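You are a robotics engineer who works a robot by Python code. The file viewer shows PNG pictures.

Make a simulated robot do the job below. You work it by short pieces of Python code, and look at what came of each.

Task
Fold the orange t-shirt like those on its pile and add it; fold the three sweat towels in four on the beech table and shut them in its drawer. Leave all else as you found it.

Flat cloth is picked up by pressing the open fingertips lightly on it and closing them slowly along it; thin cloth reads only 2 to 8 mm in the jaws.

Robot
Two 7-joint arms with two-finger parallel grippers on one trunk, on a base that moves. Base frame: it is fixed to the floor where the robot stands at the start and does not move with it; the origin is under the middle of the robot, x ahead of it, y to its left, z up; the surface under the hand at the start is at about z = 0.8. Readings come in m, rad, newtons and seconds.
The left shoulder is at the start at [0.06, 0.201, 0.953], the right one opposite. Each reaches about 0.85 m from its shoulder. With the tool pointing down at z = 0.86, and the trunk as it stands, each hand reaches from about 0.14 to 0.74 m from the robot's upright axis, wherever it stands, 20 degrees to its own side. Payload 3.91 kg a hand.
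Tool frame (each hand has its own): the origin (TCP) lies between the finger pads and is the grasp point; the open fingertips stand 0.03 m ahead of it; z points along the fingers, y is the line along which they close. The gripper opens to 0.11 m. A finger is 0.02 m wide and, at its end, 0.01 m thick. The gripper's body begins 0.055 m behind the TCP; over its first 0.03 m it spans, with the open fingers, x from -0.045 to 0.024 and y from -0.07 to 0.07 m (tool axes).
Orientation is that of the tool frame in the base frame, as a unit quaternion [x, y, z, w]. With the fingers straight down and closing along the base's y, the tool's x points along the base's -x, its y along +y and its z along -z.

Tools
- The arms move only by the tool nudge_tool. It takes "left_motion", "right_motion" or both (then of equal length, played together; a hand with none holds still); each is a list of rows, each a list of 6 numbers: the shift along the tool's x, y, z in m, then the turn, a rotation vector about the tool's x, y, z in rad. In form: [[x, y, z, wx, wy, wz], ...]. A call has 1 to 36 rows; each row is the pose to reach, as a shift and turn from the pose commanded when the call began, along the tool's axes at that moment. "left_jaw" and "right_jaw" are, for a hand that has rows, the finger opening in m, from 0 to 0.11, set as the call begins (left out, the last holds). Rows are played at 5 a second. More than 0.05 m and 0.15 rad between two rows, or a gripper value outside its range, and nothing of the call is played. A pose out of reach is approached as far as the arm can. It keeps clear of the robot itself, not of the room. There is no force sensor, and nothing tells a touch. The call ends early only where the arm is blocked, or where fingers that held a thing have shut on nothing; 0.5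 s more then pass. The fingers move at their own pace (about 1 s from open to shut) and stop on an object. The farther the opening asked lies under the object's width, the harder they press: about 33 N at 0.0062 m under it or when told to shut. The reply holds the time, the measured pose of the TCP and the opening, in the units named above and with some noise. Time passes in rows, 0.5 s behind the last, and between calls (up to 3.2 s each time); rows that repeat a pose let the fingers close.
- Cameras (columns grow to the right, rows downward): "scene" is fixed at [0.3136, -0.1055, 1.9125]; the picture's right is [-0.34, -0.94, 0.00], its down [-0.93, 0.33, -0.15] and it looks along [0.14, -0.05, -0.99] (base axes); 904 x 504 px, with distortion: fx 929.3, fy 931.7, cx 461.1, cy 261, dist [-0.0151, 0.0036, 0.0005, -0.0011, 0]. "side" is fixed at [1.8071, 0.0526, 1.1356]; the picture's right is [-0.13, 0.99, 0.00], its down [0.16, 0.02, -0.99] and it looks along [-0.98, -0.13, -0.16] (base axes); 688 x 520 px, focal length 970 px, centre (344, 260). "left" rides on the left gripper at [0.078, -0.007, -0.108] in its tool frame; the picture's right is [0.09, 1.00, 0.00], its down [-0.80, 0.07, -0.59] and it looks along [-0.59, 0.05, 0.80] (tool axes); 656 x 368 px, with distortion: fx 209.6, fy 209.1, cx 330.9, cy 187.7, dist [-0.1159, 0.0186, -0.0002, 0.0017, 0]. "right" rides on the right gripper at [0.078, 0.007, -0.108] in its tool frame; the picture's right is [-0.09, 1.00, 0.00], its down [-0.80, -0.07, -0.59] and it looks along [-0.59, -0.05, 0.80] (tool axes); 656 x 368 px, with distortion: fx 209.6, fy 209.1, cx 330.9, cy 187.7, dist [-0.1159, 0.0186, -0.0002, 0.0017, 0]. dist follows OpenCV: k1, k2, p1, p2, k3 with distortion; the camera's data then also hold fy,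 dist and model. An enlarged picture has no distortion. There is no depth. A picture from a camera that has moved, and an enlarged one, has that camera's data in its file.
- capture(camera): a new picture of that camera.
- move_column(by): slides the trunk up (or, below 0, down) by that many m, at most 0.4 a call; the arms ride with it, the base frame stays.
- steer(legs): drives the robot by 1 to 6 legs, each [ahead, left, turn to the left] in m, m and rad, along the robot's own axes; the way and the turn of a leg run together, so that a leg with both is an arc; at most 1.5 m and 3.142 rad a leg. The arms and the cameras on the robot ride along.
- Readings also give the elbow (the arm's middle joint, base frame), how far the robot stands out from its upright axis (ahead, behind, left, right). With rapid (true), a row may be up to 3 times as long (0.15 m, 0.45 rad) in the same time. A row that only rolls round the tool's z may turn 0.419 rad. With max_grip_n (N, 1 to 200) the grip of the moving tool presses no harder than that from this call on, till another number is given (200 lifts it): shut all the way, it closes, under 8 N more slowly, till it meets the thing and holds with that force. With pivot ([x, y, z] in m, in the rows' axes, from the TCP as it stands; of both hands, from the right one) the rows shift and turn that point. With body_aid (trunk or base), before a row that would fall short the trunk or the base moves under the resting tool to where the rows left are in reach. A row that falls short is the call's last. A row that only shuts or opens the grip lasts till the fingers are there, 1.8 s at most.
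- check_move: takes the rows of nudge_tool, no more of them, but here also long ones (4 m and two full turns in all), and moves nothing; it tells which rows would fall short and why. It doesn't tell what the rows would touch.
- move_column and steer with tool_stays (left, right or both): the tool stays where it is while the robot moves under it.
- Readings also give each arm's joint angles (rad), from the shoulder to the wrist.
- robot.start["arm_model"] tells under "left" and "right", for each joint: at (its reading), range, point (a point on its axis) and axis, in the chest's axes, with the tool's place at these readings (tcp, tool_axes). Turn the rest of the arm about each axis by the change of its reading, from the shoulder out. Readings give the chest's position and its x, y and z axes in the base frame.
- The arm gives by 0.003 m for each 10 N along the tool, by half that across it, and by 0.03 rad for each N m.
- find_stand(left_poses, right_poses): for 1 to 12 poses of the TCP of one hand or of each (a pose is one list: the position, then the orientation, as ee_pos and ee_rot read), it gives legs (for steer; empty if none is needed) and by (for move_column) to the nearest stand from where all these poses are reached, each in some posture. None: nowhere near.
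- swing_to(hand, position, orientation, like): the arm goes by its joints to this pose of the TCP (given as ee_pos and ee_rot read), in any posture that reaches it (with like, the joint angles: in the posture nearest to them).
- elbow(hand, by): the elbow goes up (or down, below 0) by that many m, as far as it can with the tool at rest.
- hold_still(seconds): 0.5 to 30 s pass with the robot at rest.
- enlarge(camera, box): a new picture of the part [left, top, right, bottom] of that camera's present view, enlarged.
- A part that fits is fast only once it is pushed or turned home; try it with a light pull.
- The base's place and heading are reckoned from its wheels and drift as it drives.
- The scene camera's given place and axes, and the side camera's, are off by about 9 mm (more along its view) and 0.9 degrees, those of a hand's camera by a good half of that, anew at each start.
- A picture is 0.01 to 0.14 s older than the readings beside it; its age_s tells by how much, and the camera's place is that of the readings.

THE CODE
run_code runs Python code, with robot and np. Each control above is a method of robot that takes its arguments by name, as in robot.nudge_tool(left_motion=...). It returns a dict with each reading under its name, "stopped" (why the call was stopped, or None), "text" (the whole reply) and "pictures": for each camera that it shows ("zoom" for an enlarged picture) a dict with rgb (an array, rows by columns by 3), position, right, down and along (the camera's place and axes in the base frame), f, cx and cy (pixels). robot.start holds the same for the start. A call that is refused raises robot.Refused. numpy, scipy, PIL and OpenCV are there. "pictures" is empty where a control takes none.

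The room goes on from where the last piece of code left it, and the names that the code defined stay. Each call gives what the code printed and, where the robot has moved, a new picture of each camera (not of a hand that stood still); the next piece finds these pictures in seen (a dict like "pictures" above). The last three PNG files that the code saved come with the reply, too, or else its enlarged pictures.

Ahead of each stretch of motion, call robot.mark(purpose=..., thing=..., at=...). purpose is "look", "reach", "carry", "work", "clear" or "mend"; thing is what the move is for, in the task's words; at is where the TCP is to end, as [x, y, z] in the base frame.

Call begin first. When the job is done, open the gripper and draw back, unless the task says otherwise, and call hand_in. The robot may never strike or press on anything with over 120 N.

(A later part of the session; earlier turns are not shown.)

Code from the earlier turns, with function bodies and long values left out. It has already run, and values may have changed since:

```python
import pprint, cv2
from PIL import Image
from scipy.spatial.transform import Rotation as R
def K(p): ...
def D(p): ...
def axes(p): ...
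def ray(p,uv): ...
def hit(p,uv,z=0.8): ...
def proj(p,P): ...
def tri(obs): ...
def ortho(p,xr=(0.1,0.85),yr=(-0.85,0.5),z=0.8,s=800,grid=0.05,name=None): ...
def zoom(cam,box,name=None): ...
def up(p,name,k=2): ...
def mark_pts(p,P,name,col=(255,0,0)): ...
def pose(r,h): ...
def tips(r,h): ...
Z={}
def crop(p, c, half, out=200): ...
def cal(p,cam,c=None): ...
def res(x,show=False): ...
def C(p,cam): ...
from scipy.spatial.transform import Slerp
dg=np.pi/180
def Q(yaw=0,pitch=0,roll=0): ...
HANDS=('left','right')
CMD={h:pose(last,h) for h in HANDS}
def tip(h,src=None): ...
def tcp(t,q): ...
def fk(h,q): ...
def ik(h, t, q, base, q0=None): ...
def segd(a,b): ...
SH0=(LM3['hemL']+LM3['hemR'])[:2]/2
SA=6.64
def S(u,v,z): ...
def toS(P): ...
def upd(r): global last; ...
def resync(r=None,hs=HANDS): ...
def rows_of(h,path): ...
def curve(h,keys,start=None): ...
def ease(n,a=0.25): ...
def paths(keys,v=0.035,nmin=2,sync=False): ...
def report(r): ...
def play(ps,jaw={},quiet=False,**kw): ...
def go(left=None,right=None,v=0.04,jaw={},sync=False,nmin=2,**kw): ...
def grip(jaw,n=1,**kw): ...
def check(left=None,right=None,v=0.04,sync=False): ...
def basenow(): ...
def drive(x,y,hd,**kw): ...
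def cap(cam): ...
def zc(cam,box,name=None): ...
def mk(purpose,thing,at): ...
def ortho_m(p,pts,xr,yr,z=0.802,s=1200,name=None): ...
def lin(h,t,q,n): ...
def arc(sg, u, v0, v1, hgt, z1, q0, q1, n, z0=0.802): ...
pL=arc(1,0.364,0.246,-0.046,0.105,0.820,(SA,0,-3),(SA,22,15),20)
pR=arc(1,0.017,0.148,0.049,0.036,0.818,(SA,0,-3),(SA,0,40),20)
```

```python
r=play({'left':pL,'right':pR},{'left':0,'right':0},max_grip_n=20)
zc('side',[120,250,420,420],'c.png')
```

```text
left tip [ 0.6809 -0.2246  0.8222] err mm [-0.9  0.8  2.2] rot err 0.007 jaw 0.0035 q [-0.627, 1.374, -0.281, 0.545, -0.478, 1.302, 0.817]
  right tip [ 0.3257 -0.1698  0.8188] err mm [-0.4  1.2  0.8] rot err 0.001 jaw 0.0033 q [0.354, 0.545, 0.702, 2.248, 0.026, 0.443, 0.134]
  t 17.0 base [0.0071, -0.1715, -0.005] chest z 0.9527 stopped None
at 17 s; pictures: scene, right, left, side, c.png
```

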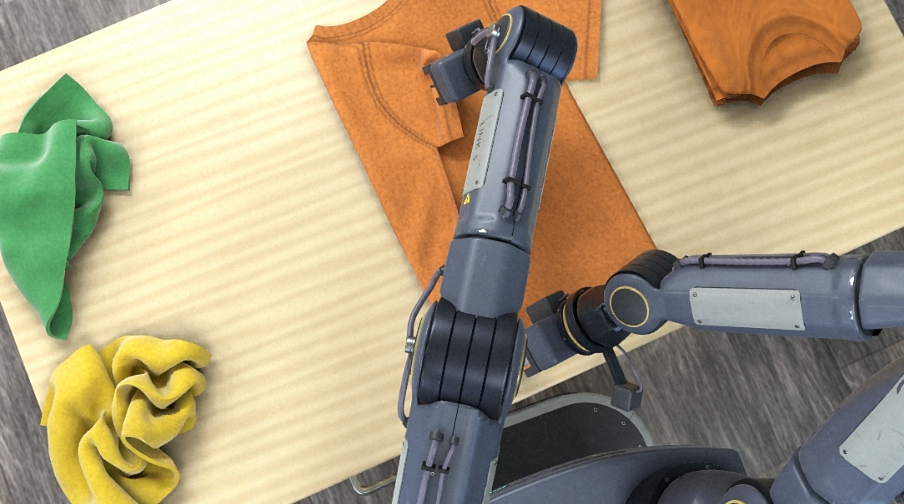

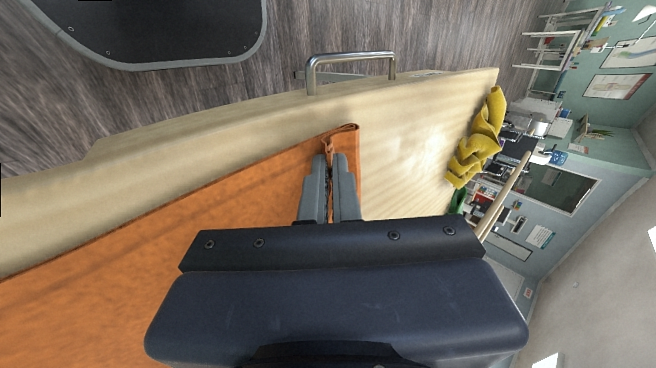

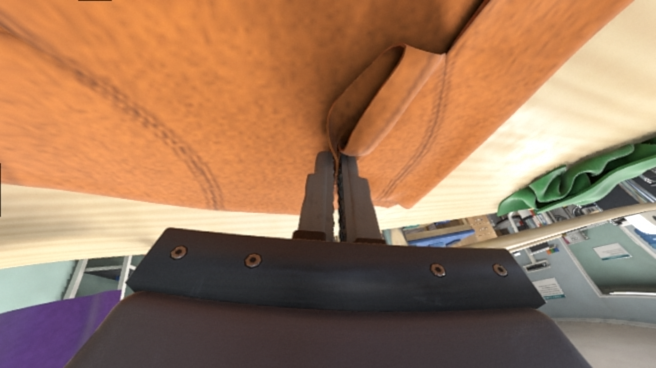

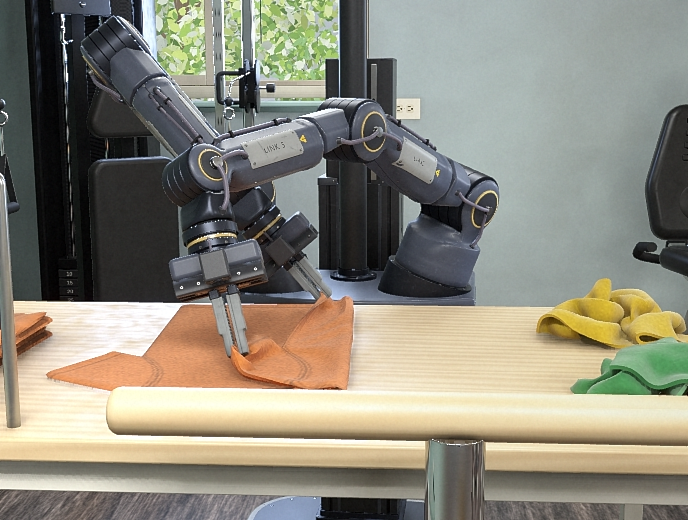

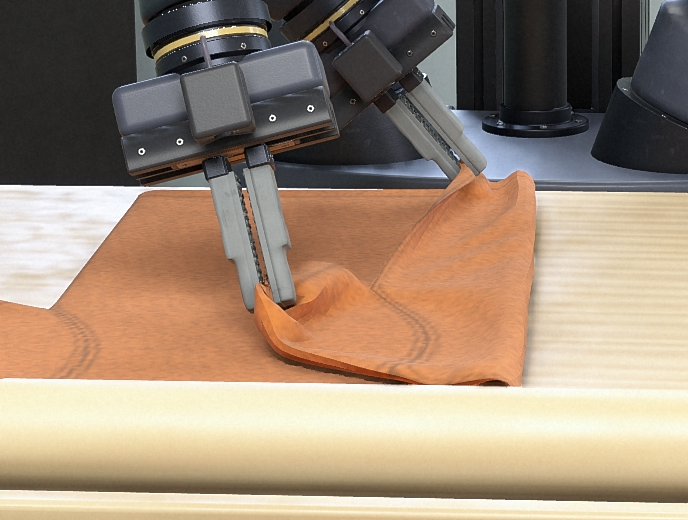

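```python
sc=cap('scene')
def shirt_ortho(p,name,z=0.806,ur=(-0.06,0.56),vr=(-0.34,0.34),s=1300):
    H=int((ur[1]-ur[0])*s);W=int((vr[1]-vr[0])*s)
    U,V=np.meshgrid(ur[1]-np.arange(H)/s,vr[1]-np.arange(W)/s,indexing='ij')
    c,s_=np.cos(SA*dg),np.sin(SA*dg)
    P=np.c_[(SH0[0]+c*U-s_*V).ravel(),(SH0[1]+s_*U+c*V).ravel(),np.full(U.size,z)]
    uv=proj(p,P).astype(np.float32).reshape(H,W,2);im=cv2.remap(np.ascontiguousarray(p['rgb']),uv[...,0],uv[...,1],cv2.INTER_CUBIC);ov=im.copy()
    us=np.arange(np.ceil(ur[0]/0.05)*0.05,ur[1],0.05);vs=np.arange(np.ceil(vr[0]/0.05)*0.05,vr[1],0.05)
    for u in us: cv2.line(ov,(0,int(round((ur[1]-u)*s))),(W,int(round((ur[1]-u)*s))),(0,0,255),1)
    for v in vs: cv2.line(ov,(int(round((vr[1]-v)*s)),0),(int(round((vr[1]-v)*s)),H),(0,0,255),1)
    im=cv2.addWeighted(im,0.7,ov,0.3,0)
    for u in us: cv2.putText(im,'%.2f'%u,(2,int((ur[1]-u)*s)+4),0,0.4,(0,0,255),1,cv2.LINE_AA)
    for v in vs: cv2.putText(im,'%.2f'%v,(int((vr[1]-v)*s)-16,12),0,0.4,(0,0,255),1,cv2.LINE_AA)
    Image.fromarray(im).save(name)
shirt_ortho(sc,'a.png')
p=zc('right',[270,95,400,168],'b.png')
```

```text
at 17 s; pictures: a.png, b.png
```

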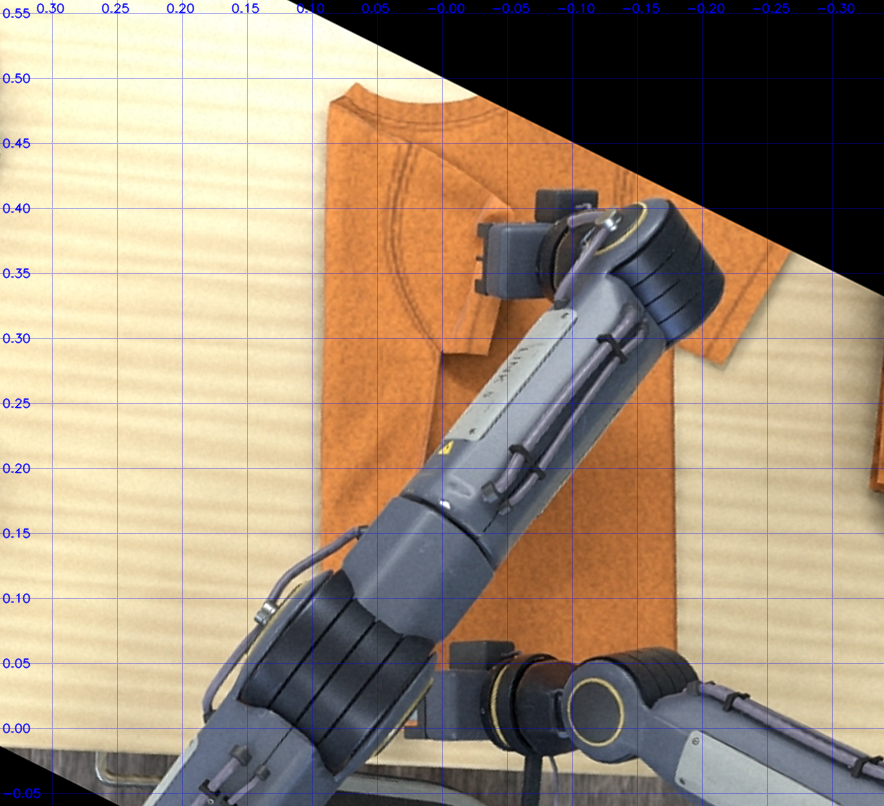

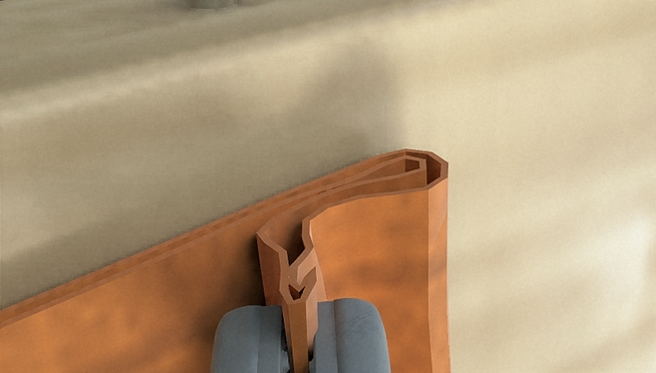

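```python
print('hem fold',toS(hit(p,[(448,168)],0.808)))
mk('work','orange t-shirt',S(0.364,-0.012,0.85))
r=go([(S(0.364,-0.025,0.838),Q(SA,21,12)),(S(0.364,-0.012,0.824),Q(SA,20,12))],[(S(0.017,0.062,0.826),Q(SA,0,36)),(S(0.017,0.068,0.820),Q(SA,0,38))],v=0.014,sync=True)
sc=cap('scene');shirt_ortho(sc,'a.png');p=zc('right',[270,95,400,168],'b.png')
```

```text
hem fold [[0.0016 0.0943]]
  left tip [ 0.6765 -0.1911  0.8251] err mm [-1.2  0.4  1.1] rot err 0.004 jaw 0.0035 q [-0.586, 1.246, -0.264, 0.735, -0.459, 1.201, 0.782]
  right tip [ 0.3237 -0.151   0.8214] err mm [-0.2  1.1  1.4] rot err 0.002 jaw 0.0033 q [0.216, 0.541, 0.646, 2.232, 0.003, 0.426, 0.237]
  t 18.5 base [0.0071, -0.1715, -0.005] chest z 0.9527 stopped None
at 19 s; pictures: scene, right, left, side, a.png, b.png
```

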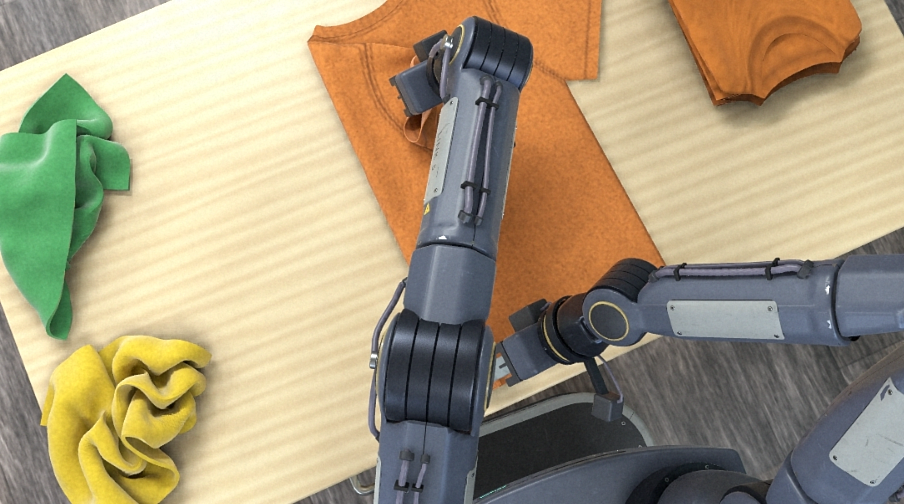

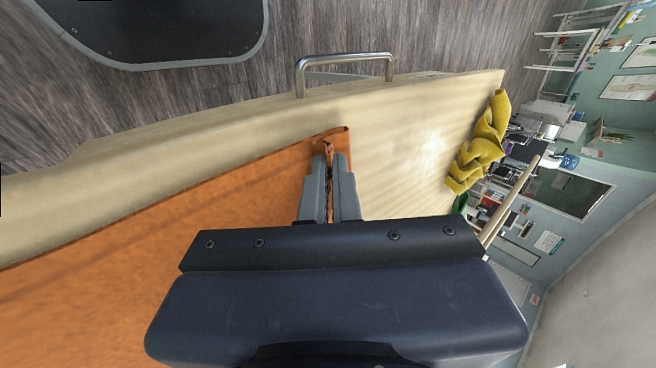

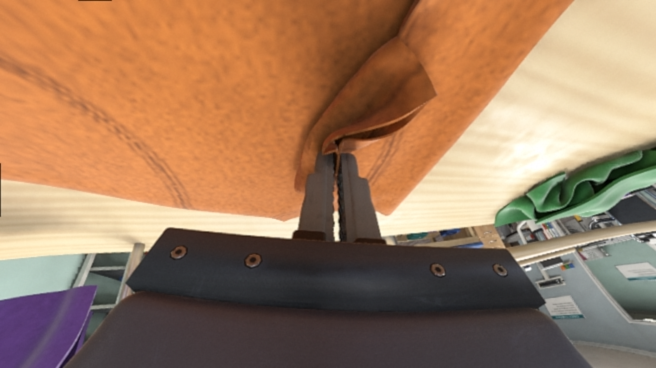

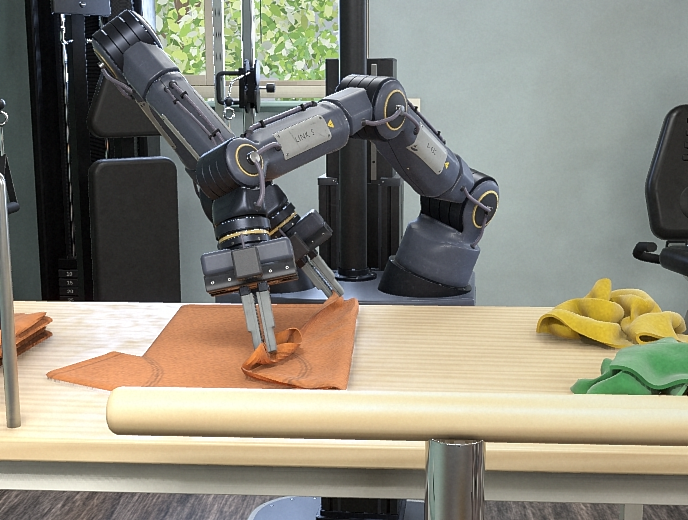

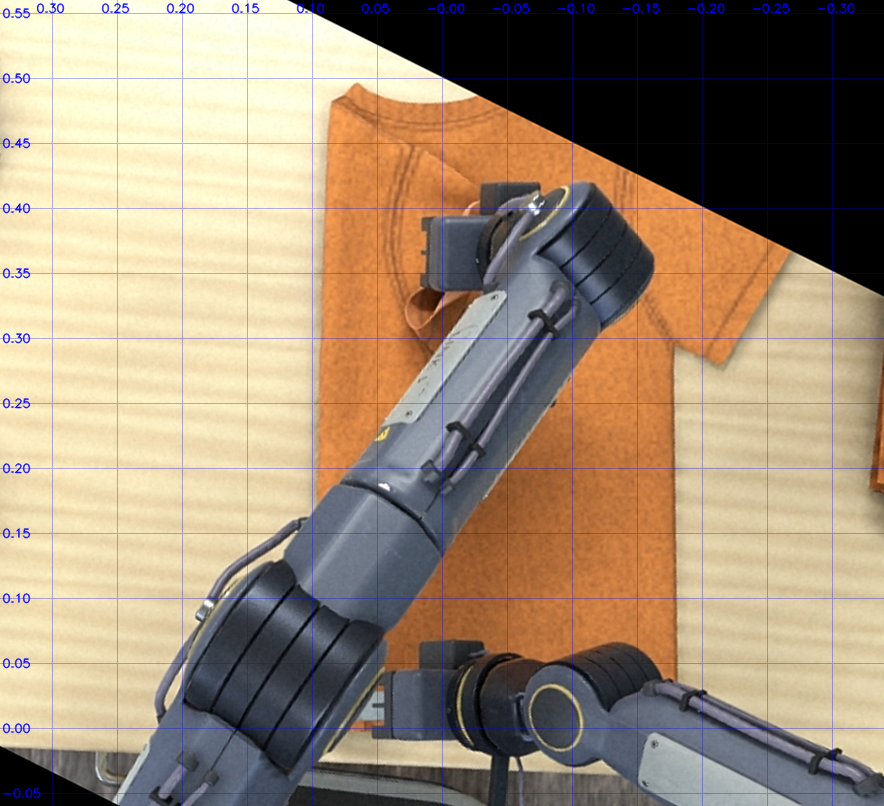

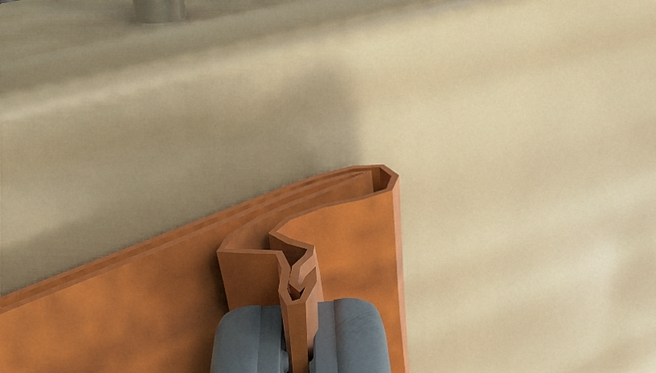

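```python
mk('mend','orange t-shirt',S(0.364,-0.018,0.85))
kl=[(S(0.364,0.01,0.885),Q(SA,17,10)),(S(0.364,0.07,0.925),Q(SA,13,5)),(S(0.364,0.135,0.925),Q(SA,10,0)),(S(0.364,0.085,0.922),Q(SA,12,5)),(S(0.364,0.02,0.885),Q(SA,17,14)),(S(0.364,-0.016,0.822),Q(SA,20,22))]
kr=[(S(0.017,0.074,0.835),Q(SA,0,32)),(S(0.017,0.095,0.843),Q(SA,0,22)),(S(0.017,0.118,0.842),Q(SA,0,14)),(S(0.017,0.102,0.841),Q(SA,0,22)),(S(0.017,0.08,0.833),Q(SA,0,32)),(S(0.017,0.067,0.819),Q(SA,0,40))]
r=go(kl,kr,v=0.028,sync=True)
sc=cap('scene');shirt_ortho(sc,'a.png');p=zc('right',[270,95,400,168],'b.png')
```

```text
left tip [ 0.6772 -0.1951  0.8238] err mm [-1.2  0.4  1.8] rot err 0.005 jaw 0.0035 q [-0.611, 1.417, -0.325, 0.463, -0.496, 1.435, 0.782]
  right tip [ 0.3241 -0.1521  0.8202] err mm [0.1 1.1 1.2] rot err 0.001 jaw 0.0033 q [0.267, 0.559, 0.674, 2.239, 0.024, 0.414, 0.19]
  t 24.3 base [0.0071, -0.1715, -0.005] chest z 0.9527 stopped None
at 24 s; pictures: scene, left, side, a.png, b.png
```

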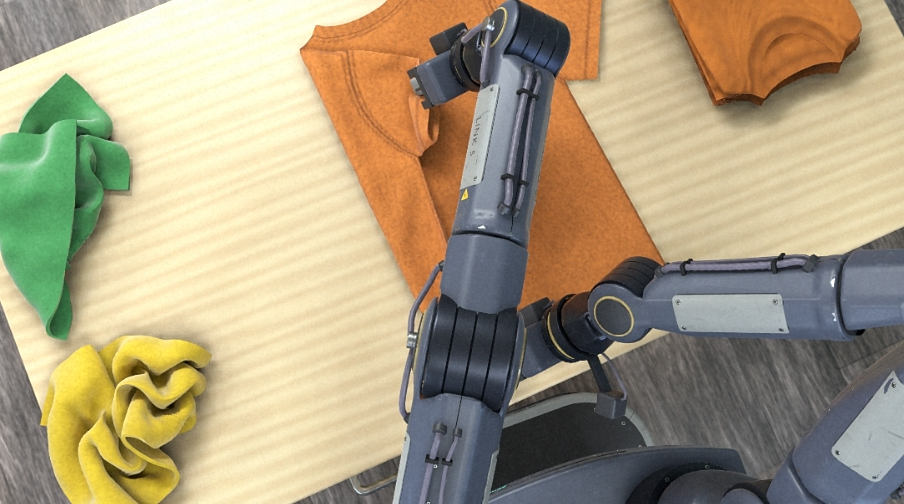

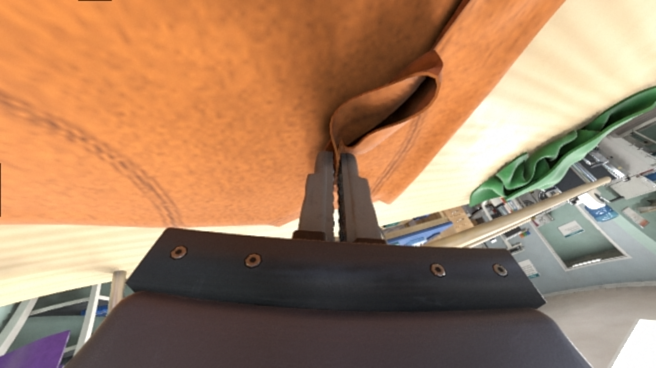

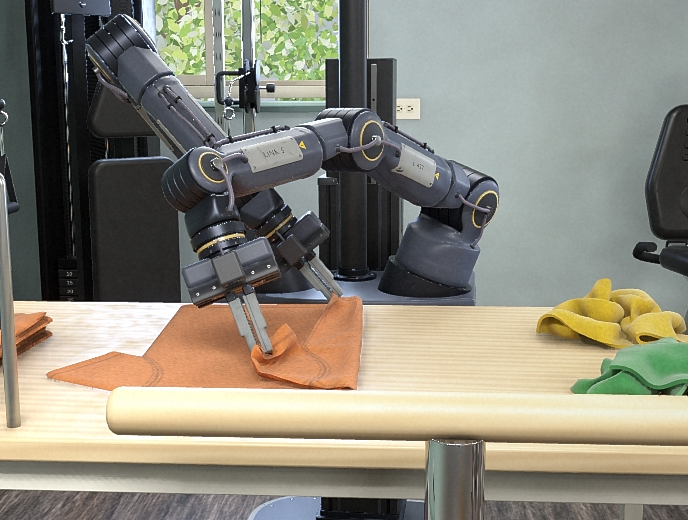

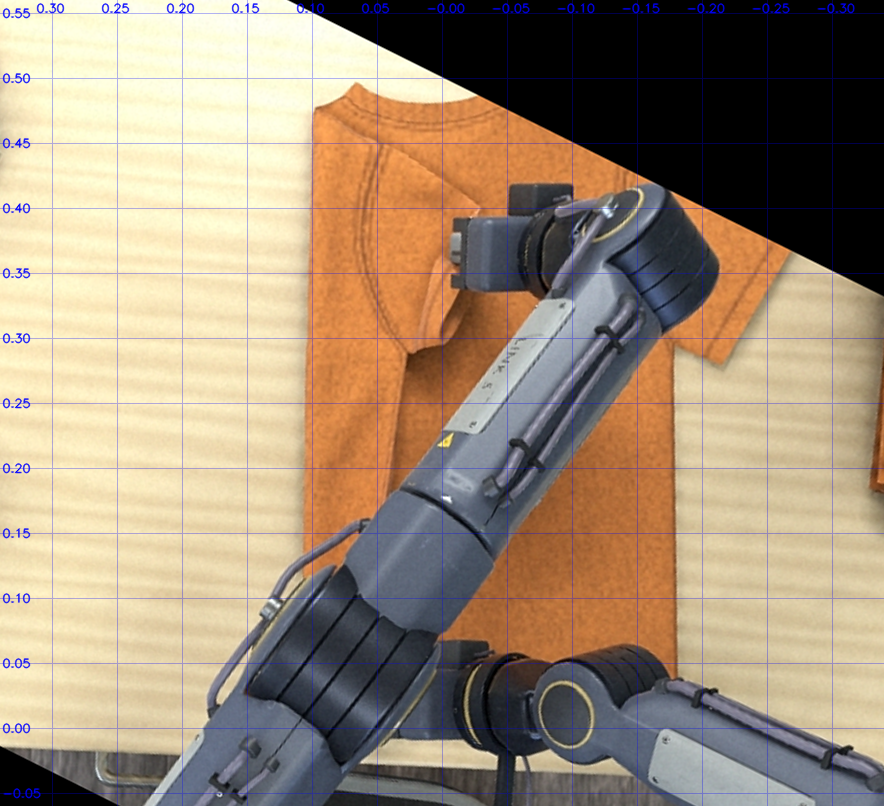

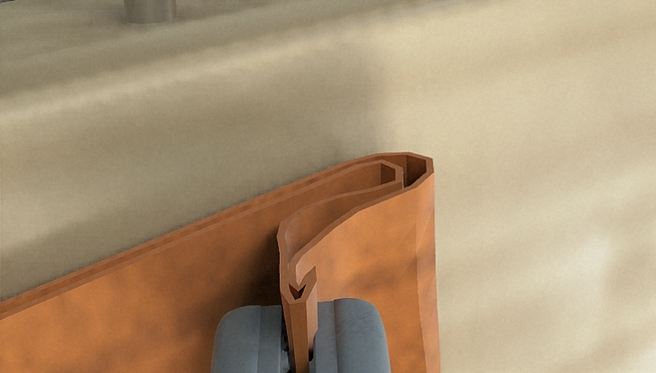

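```python
mk('clear','orange t-shirt',(0.45,-0.15,0.95))
pL=[(S(0.364,-0.016,0.824),Q(SA,20,22)),(S(0.364,-0.020,0.828),Q(SA,20,22)),(S(0.363,-0.032,0.832),Q(SA,20,20)),(S(0.362,-0.048,0.840),Q(SA,20,17)),(S(0.36,-0.058,0.86),Q(SA,20,13))]
pR=[(S(0.017,0.067,0.821),Q(SA,0,40)),(S(0.017,0.062,0.827),Q(SA,0,40)),(S(0.017,0.048,0.832),Q(SA,0,40)),(S(0.017,0.028,0.838),Q(SA,0,38)),(S(0.019,0.008,0.855),Q(SA,0,34))]
def cont(pre,keys,v=0.04,sync=False):
    # a path that goes on from the end of the rows in pre
    save=dict(CMD)
    for h,p in pre.items(): CMD[h]=(tcp(*p[-1]),p[-1][1])
    out=paths(keys,v,2,sync);CMD.update(save)
    return {h:list(pre.get(h,[]))+out.get(h,[]) for h in set(pre)|set(out)}
ps=cont({'left':pL,'right':pR},{'left':[((0.63,-0.19,0.91),Q(5,15,5)),((0.50,-0.13,0.93),Q(0,5,0)),((0.36,-0.17,0.92),Q(-5,0,0))],'right':[((0.36,-0.30,0.91),Q(5,0,18)),((0.48,-0.41,0.93),Q(0,0,5)),((0.60,-0.42,0.93),Q(-5,5,0))]},sync=True)
r=play(ps,{'left':0.034,'right':0.03},max_grip_n=200)
sc=cap('scene');shirt_ortho(sc,'a.png')
```

```text
left tip [ 0.3589 -0.1688  0.9212] err mm [-1.2  1.4  1.2] rot err 0.007 jaw 0.0334 q [-0.74, 0.405, -0.016, 1.805, -0.274, 1.175, 0.782]
  right tip [ 0.5989 -0.4187  0.9307] err mm [-1.   1.4  0.7] rot err 0.004 jaw 0.0301 q [0.175, 0.681, 0.457, 1.103, -0.658, 1.426, 0.356]
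  t 29.0 base [0.0071, -0.1715, -0.005] chest z 0.9525 stopped None
at 29 s; pictures: scene, right, left, side, a.png
```

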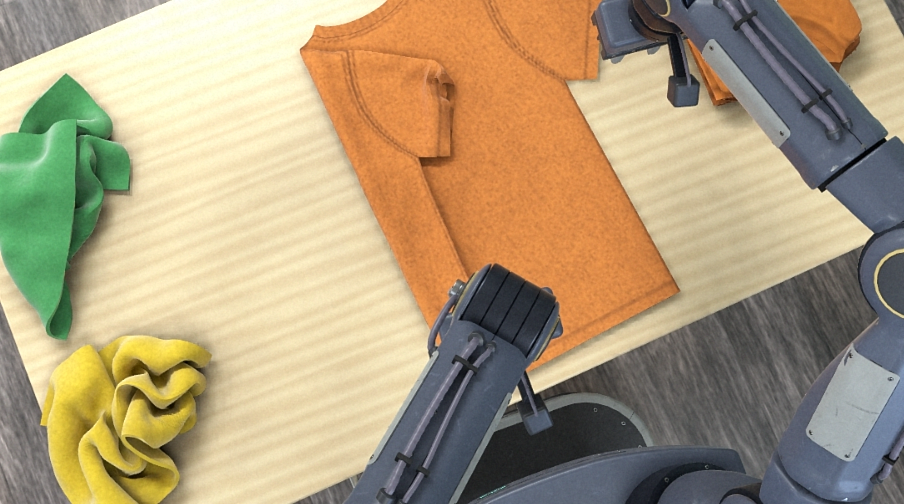

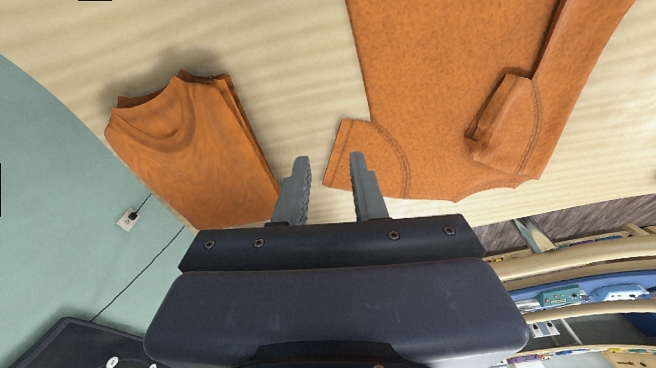

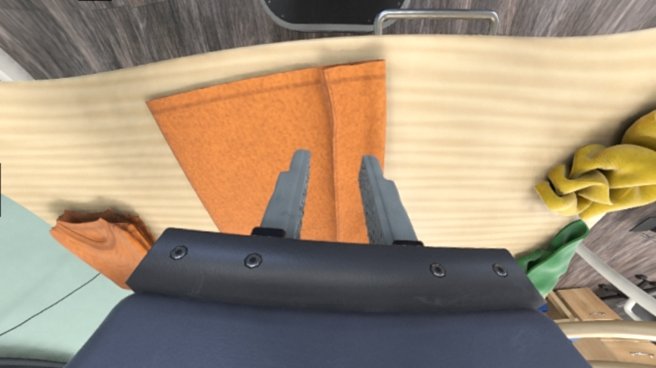

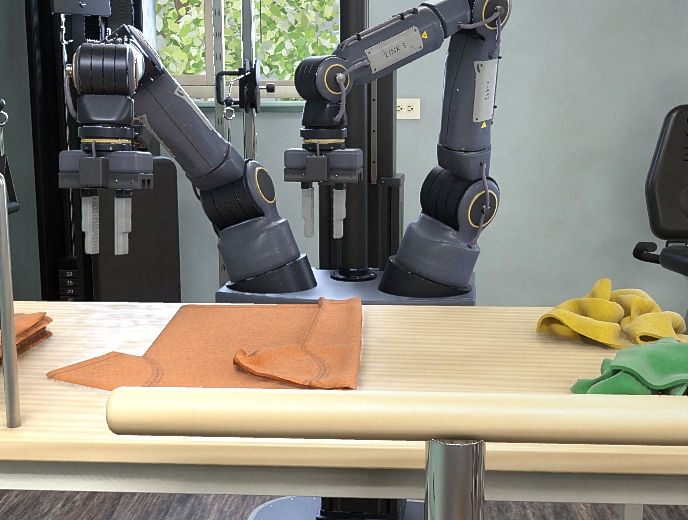

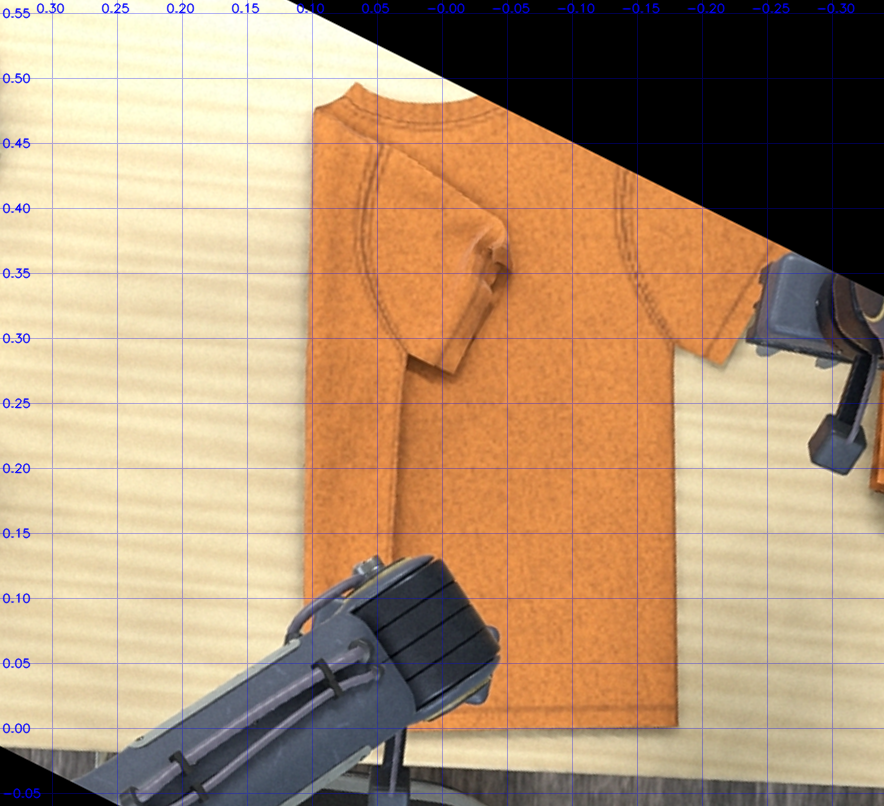

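```python
Z['r4']=zc('right',[80,50,330,240],'c.png')
mk('reach','orange t-shirt',S(0.365,-0.255,0.93))
drive(0.05,-0.335,0.2)
pl_=cap('left');pr_=cap('right')
shirt_ortho(pl_,'a.png',z=0.804,ur=(-0.06,0.2));shirt_ortho(pr_,'b.png',z=0.804,ur=(0.2,0.56),vr=(-0.6,0.2))
```

```text
left tip [ 0.3945 -0.2693  0.9212] err mm [0. 0. 0.] rot err 0.000 jaw 0.0334 q [-0.74, 0.407, -0.016, 1.803, -0.276, 1.18, 0.782]
  right tip [ 0.6793 -0.468   0.9308] err mm [0. 0. 0.] rot err 0.000 jaw 0.0301 q [0.176, 0.681, 0.457, 1.101, -0.658, 1.426, 0.356]
  t 30.8 base [0.0497, -0.3344, 0.191] chest z 0.9525 stopped None
at 31 s; pictures: scene, right, left, side, c.png, a.png, b.png
```

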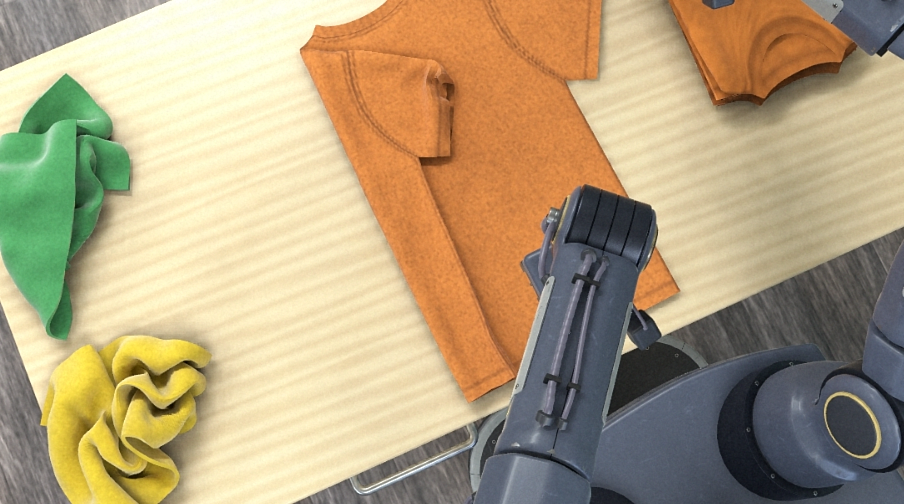

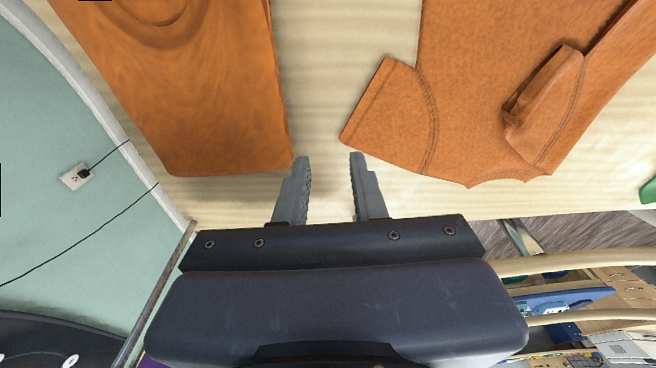

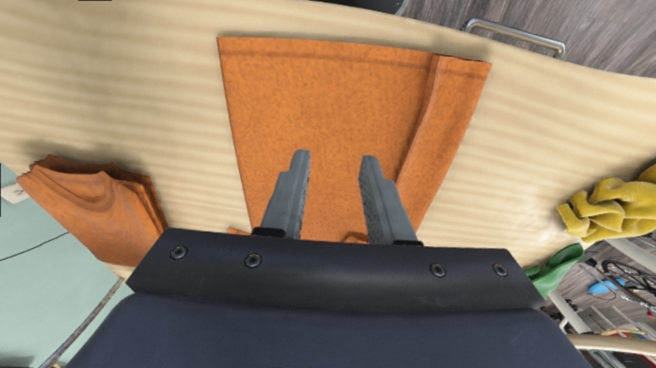

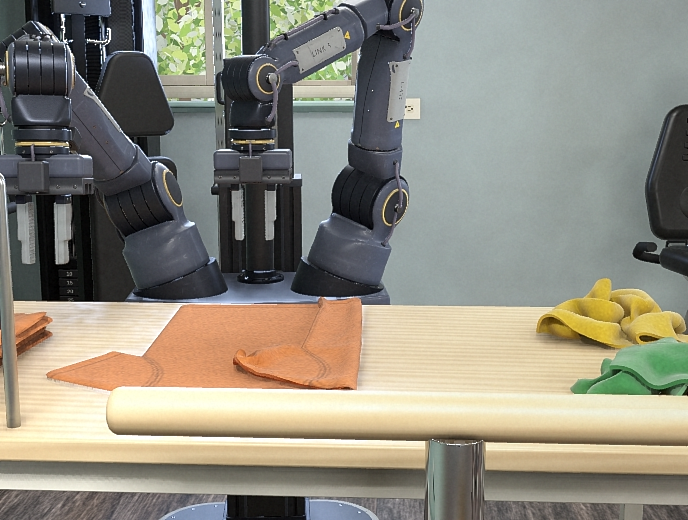

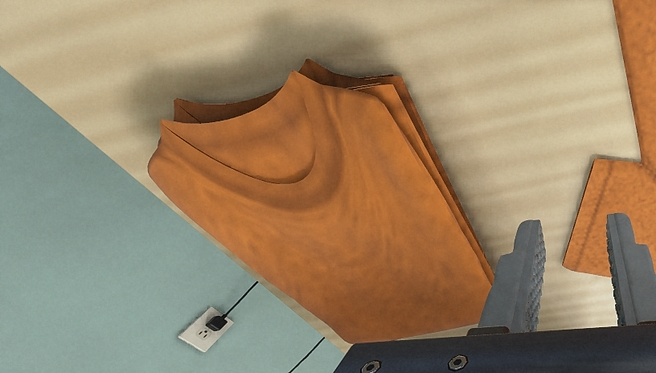

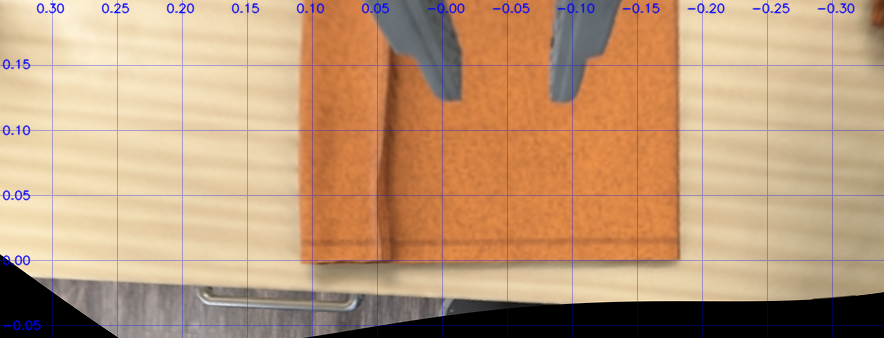

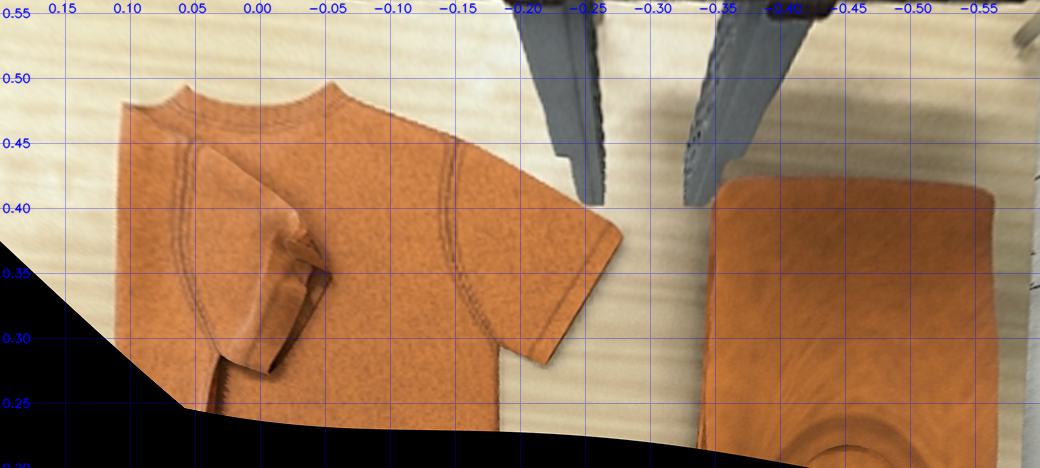

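```python
mk('reach','orange t-shirt',S(0.368,-0.262,0.83))
kr=[(S(0.368,-0.262,0.85),Q(SA,0,3)),(S(0.368,-0.262,0.812),Q(SA,0,3)),(S(0.368,-0.262,0.7995),Q(SA,0,3))]
kl=[(S(0.02,-0.16,0.85),Q(SA,0,3)),(S(0.017,-0.167,0.812),Q(SA,0,3)),(S(0.017,-0.167,0.7995),Q(SA,0,3))]
r=go(kl,kr,v=0.03,sync=True,jaw={'left':0.038,'right':0.042})
zc('left',[230,90,430,230],'a.png');zc('right',[230,90,430,230],'b.png')
```

```text
left tip [ 0.351  -0.3856  0.8014] err mm [-0.   0.1  1.9] rot err 0.005 jaw 0.0374 q [-0.96, 0.778, 0.012, 1.836, -0.302, 0.881, 1.127]
  right tip [ 0.7104 -0.4394  0.8018] err mm [-0.5 -0.1  2.3] rot err 0.005 jaw 0.0422 q [0.187, 0.963, 0.401, 0.997, -0.653, 1.293, 0.332]
  t 33.0 base [0.0497, -0.3342, 0.191] chest z 0.9529 stopped None
at 33 s; pictures: scene, right, left, side, a.png, b.png
```

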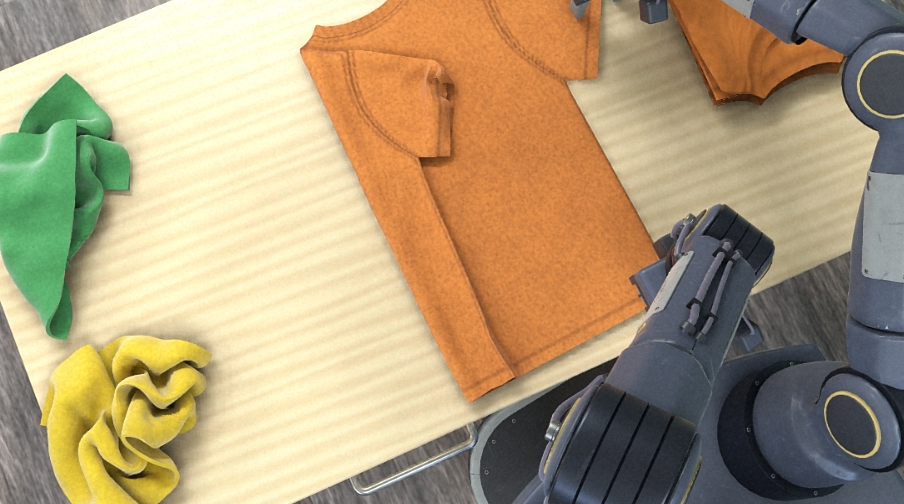

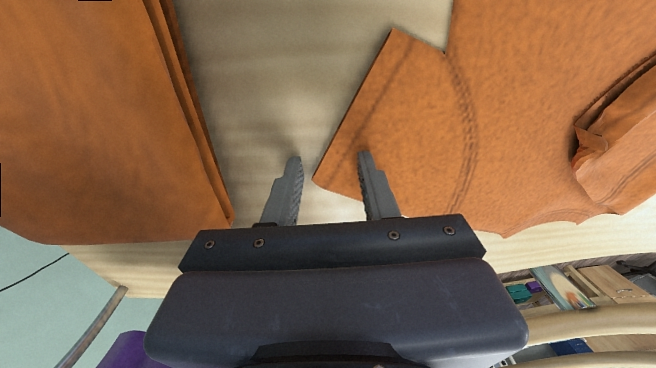

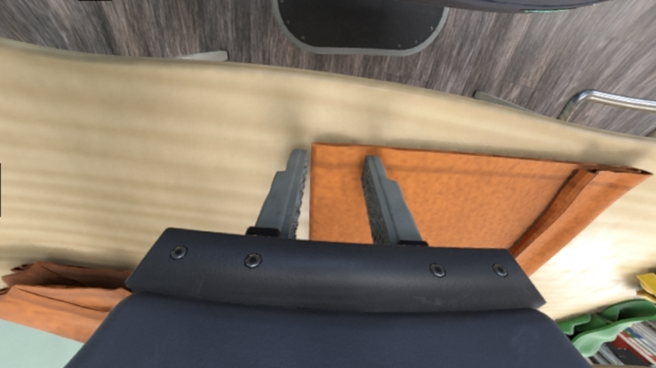

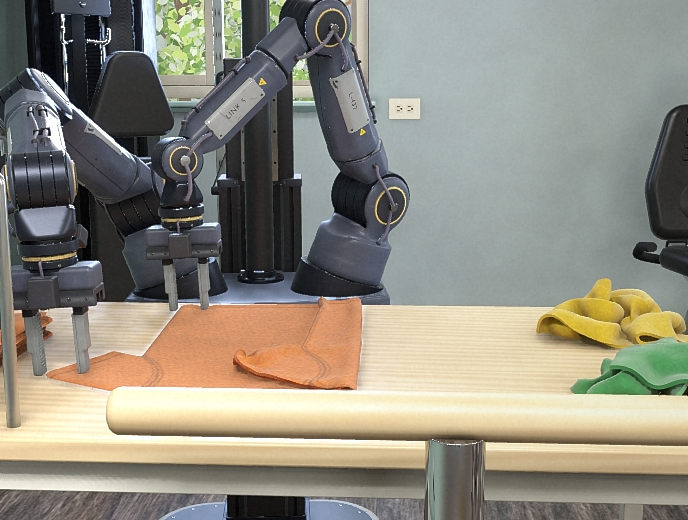

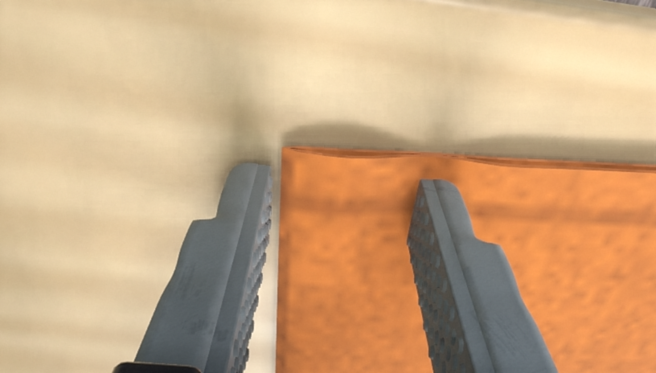

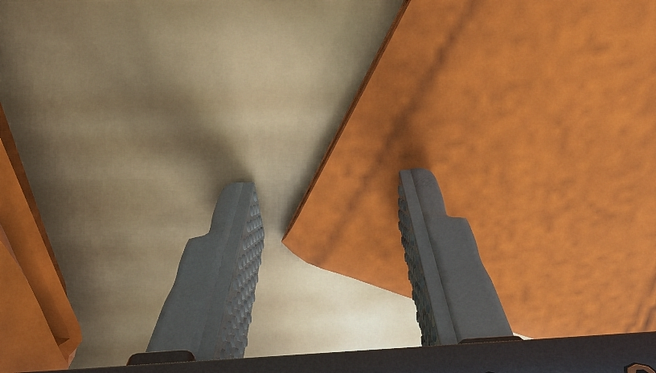

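```python
mk('reach','orange t-shirt',S(0.368,-0.245,0.83))
pR=[(S(0.368,-0.262+0.017*a,0.7995),Q(SA,0,3)) for a in(0.1,0.4,0.7,1,1)]
pL=[(S(0.017,-0.167+0.015*a,0.7993),Q(SA,0,3)) for a in(0.1,0.4,0.7,1,1)]
r=play({'left':pL,'right':pR},{'left':0,'right':0},max_grip_n=7)
zc('left',[230,90,430,230],'a.png');zc('right',[230,90,430,230],'b.png')
pR=arc(-1,0.368,0.245,-0.016,0.115,0.832,(SA,0,3),(SA,18,-22),18)
pL=arc(-1,0.017,0.152,0.054,0.038,0.819,(SA,0,3),(SA,0,-40),18)
print(robot.check_move(left_motion=rows_of('left',pL),right_motion=rows_of('right',pR))['text'])
```

```text
left tip [ 0.349  -0.37    0.8013] err mm [-0.4  0.5  2. ] rot err 0.005 jaw 0.0235 q [-0.953, 0.75, -0.002, 1.88, -0.314, 0.867, 1.126]
  right tip [ 0.7087 -0.4215  0.8015] err mm [0.  0.9 2. ] rot err 0.003 jaw 0.0242 q [0.154, 0.981, 0.396, 0.983, -0.649, 1.3, 0.358]
  t 34.5 base [0.0497, -0.3341, 0.191] chest z 0.9525 stopped None
every row is in reach
at 34 s; pictures: scene, right, left, side, a.png, b.png
```

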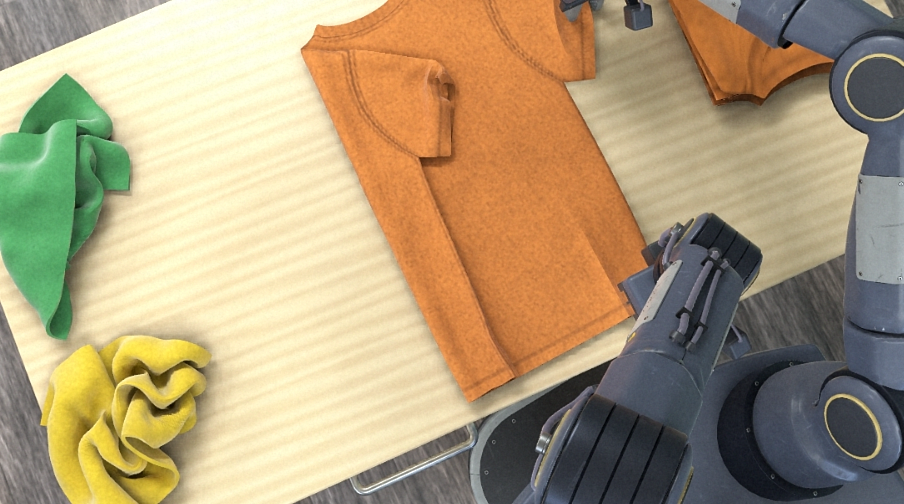

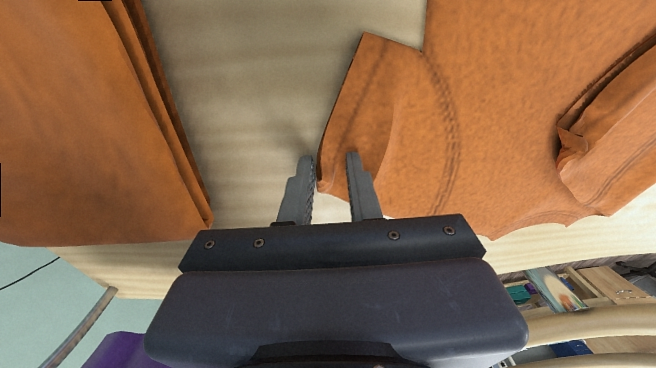

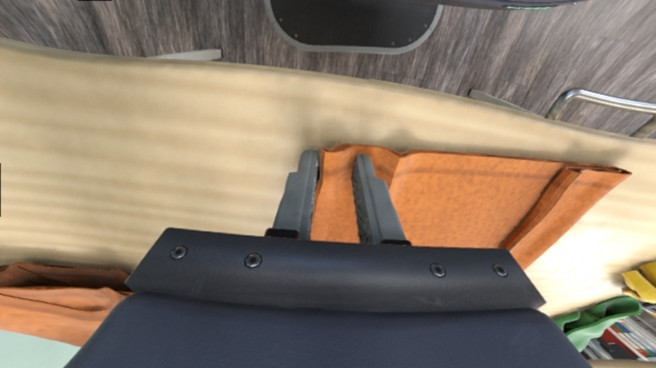

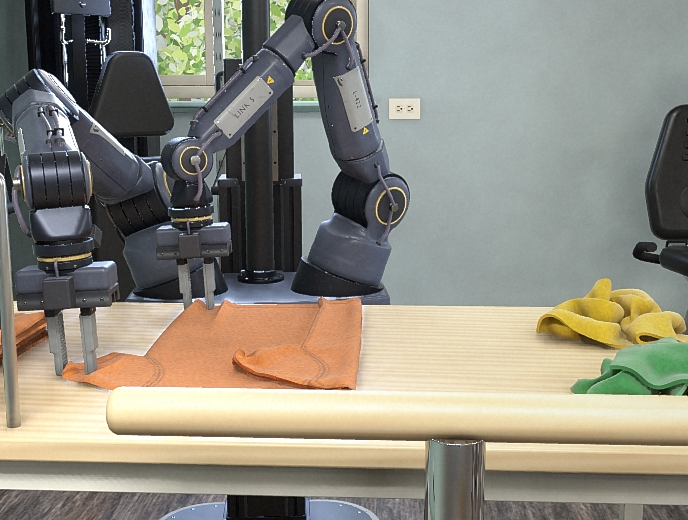

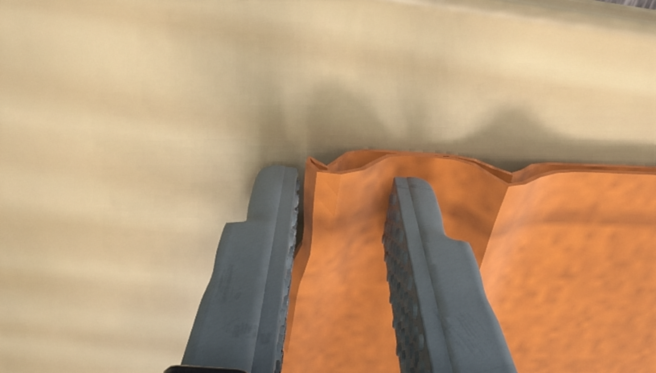

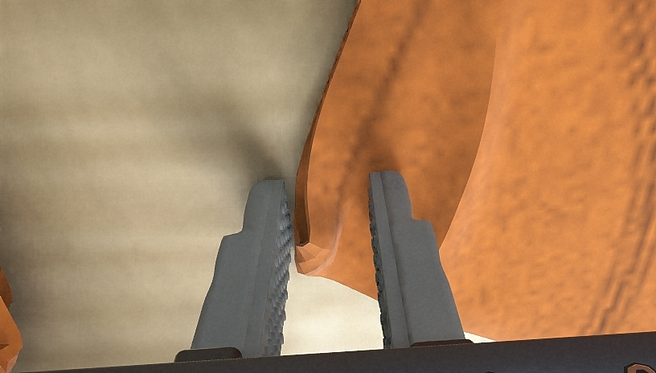

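```python
r=robot.hold_still(seconds=0.5);upd(r);report(r)
zc('left',[230,90,430,230],'a.png');zc('right',[230,90,430,230],'b.png')
```

```text
left tip [ 0.3488 -0.3693  0.8016] err mm [-0.5  1.2  2.3] rot err 0.004 jaw 0.0156 q [-0.949, 0.749, 0.002, 1.88, -0.312, 0.871, 1.119]
  right tip [ 0.7085 -0.4211  0.8018] err mm [-0.2  1.1  2.2] rot err 0.008 jaw 0.0161 q [0.157, 0.979, 0.398, 0.984, -0.646, 1.299, 0.358]
  t 35.0 base [0.0497, -0.3341, 0.191] chest z 0.9526 stopped None
at 35 s; pictures: scene, right, left, side, a.png, b.png
```

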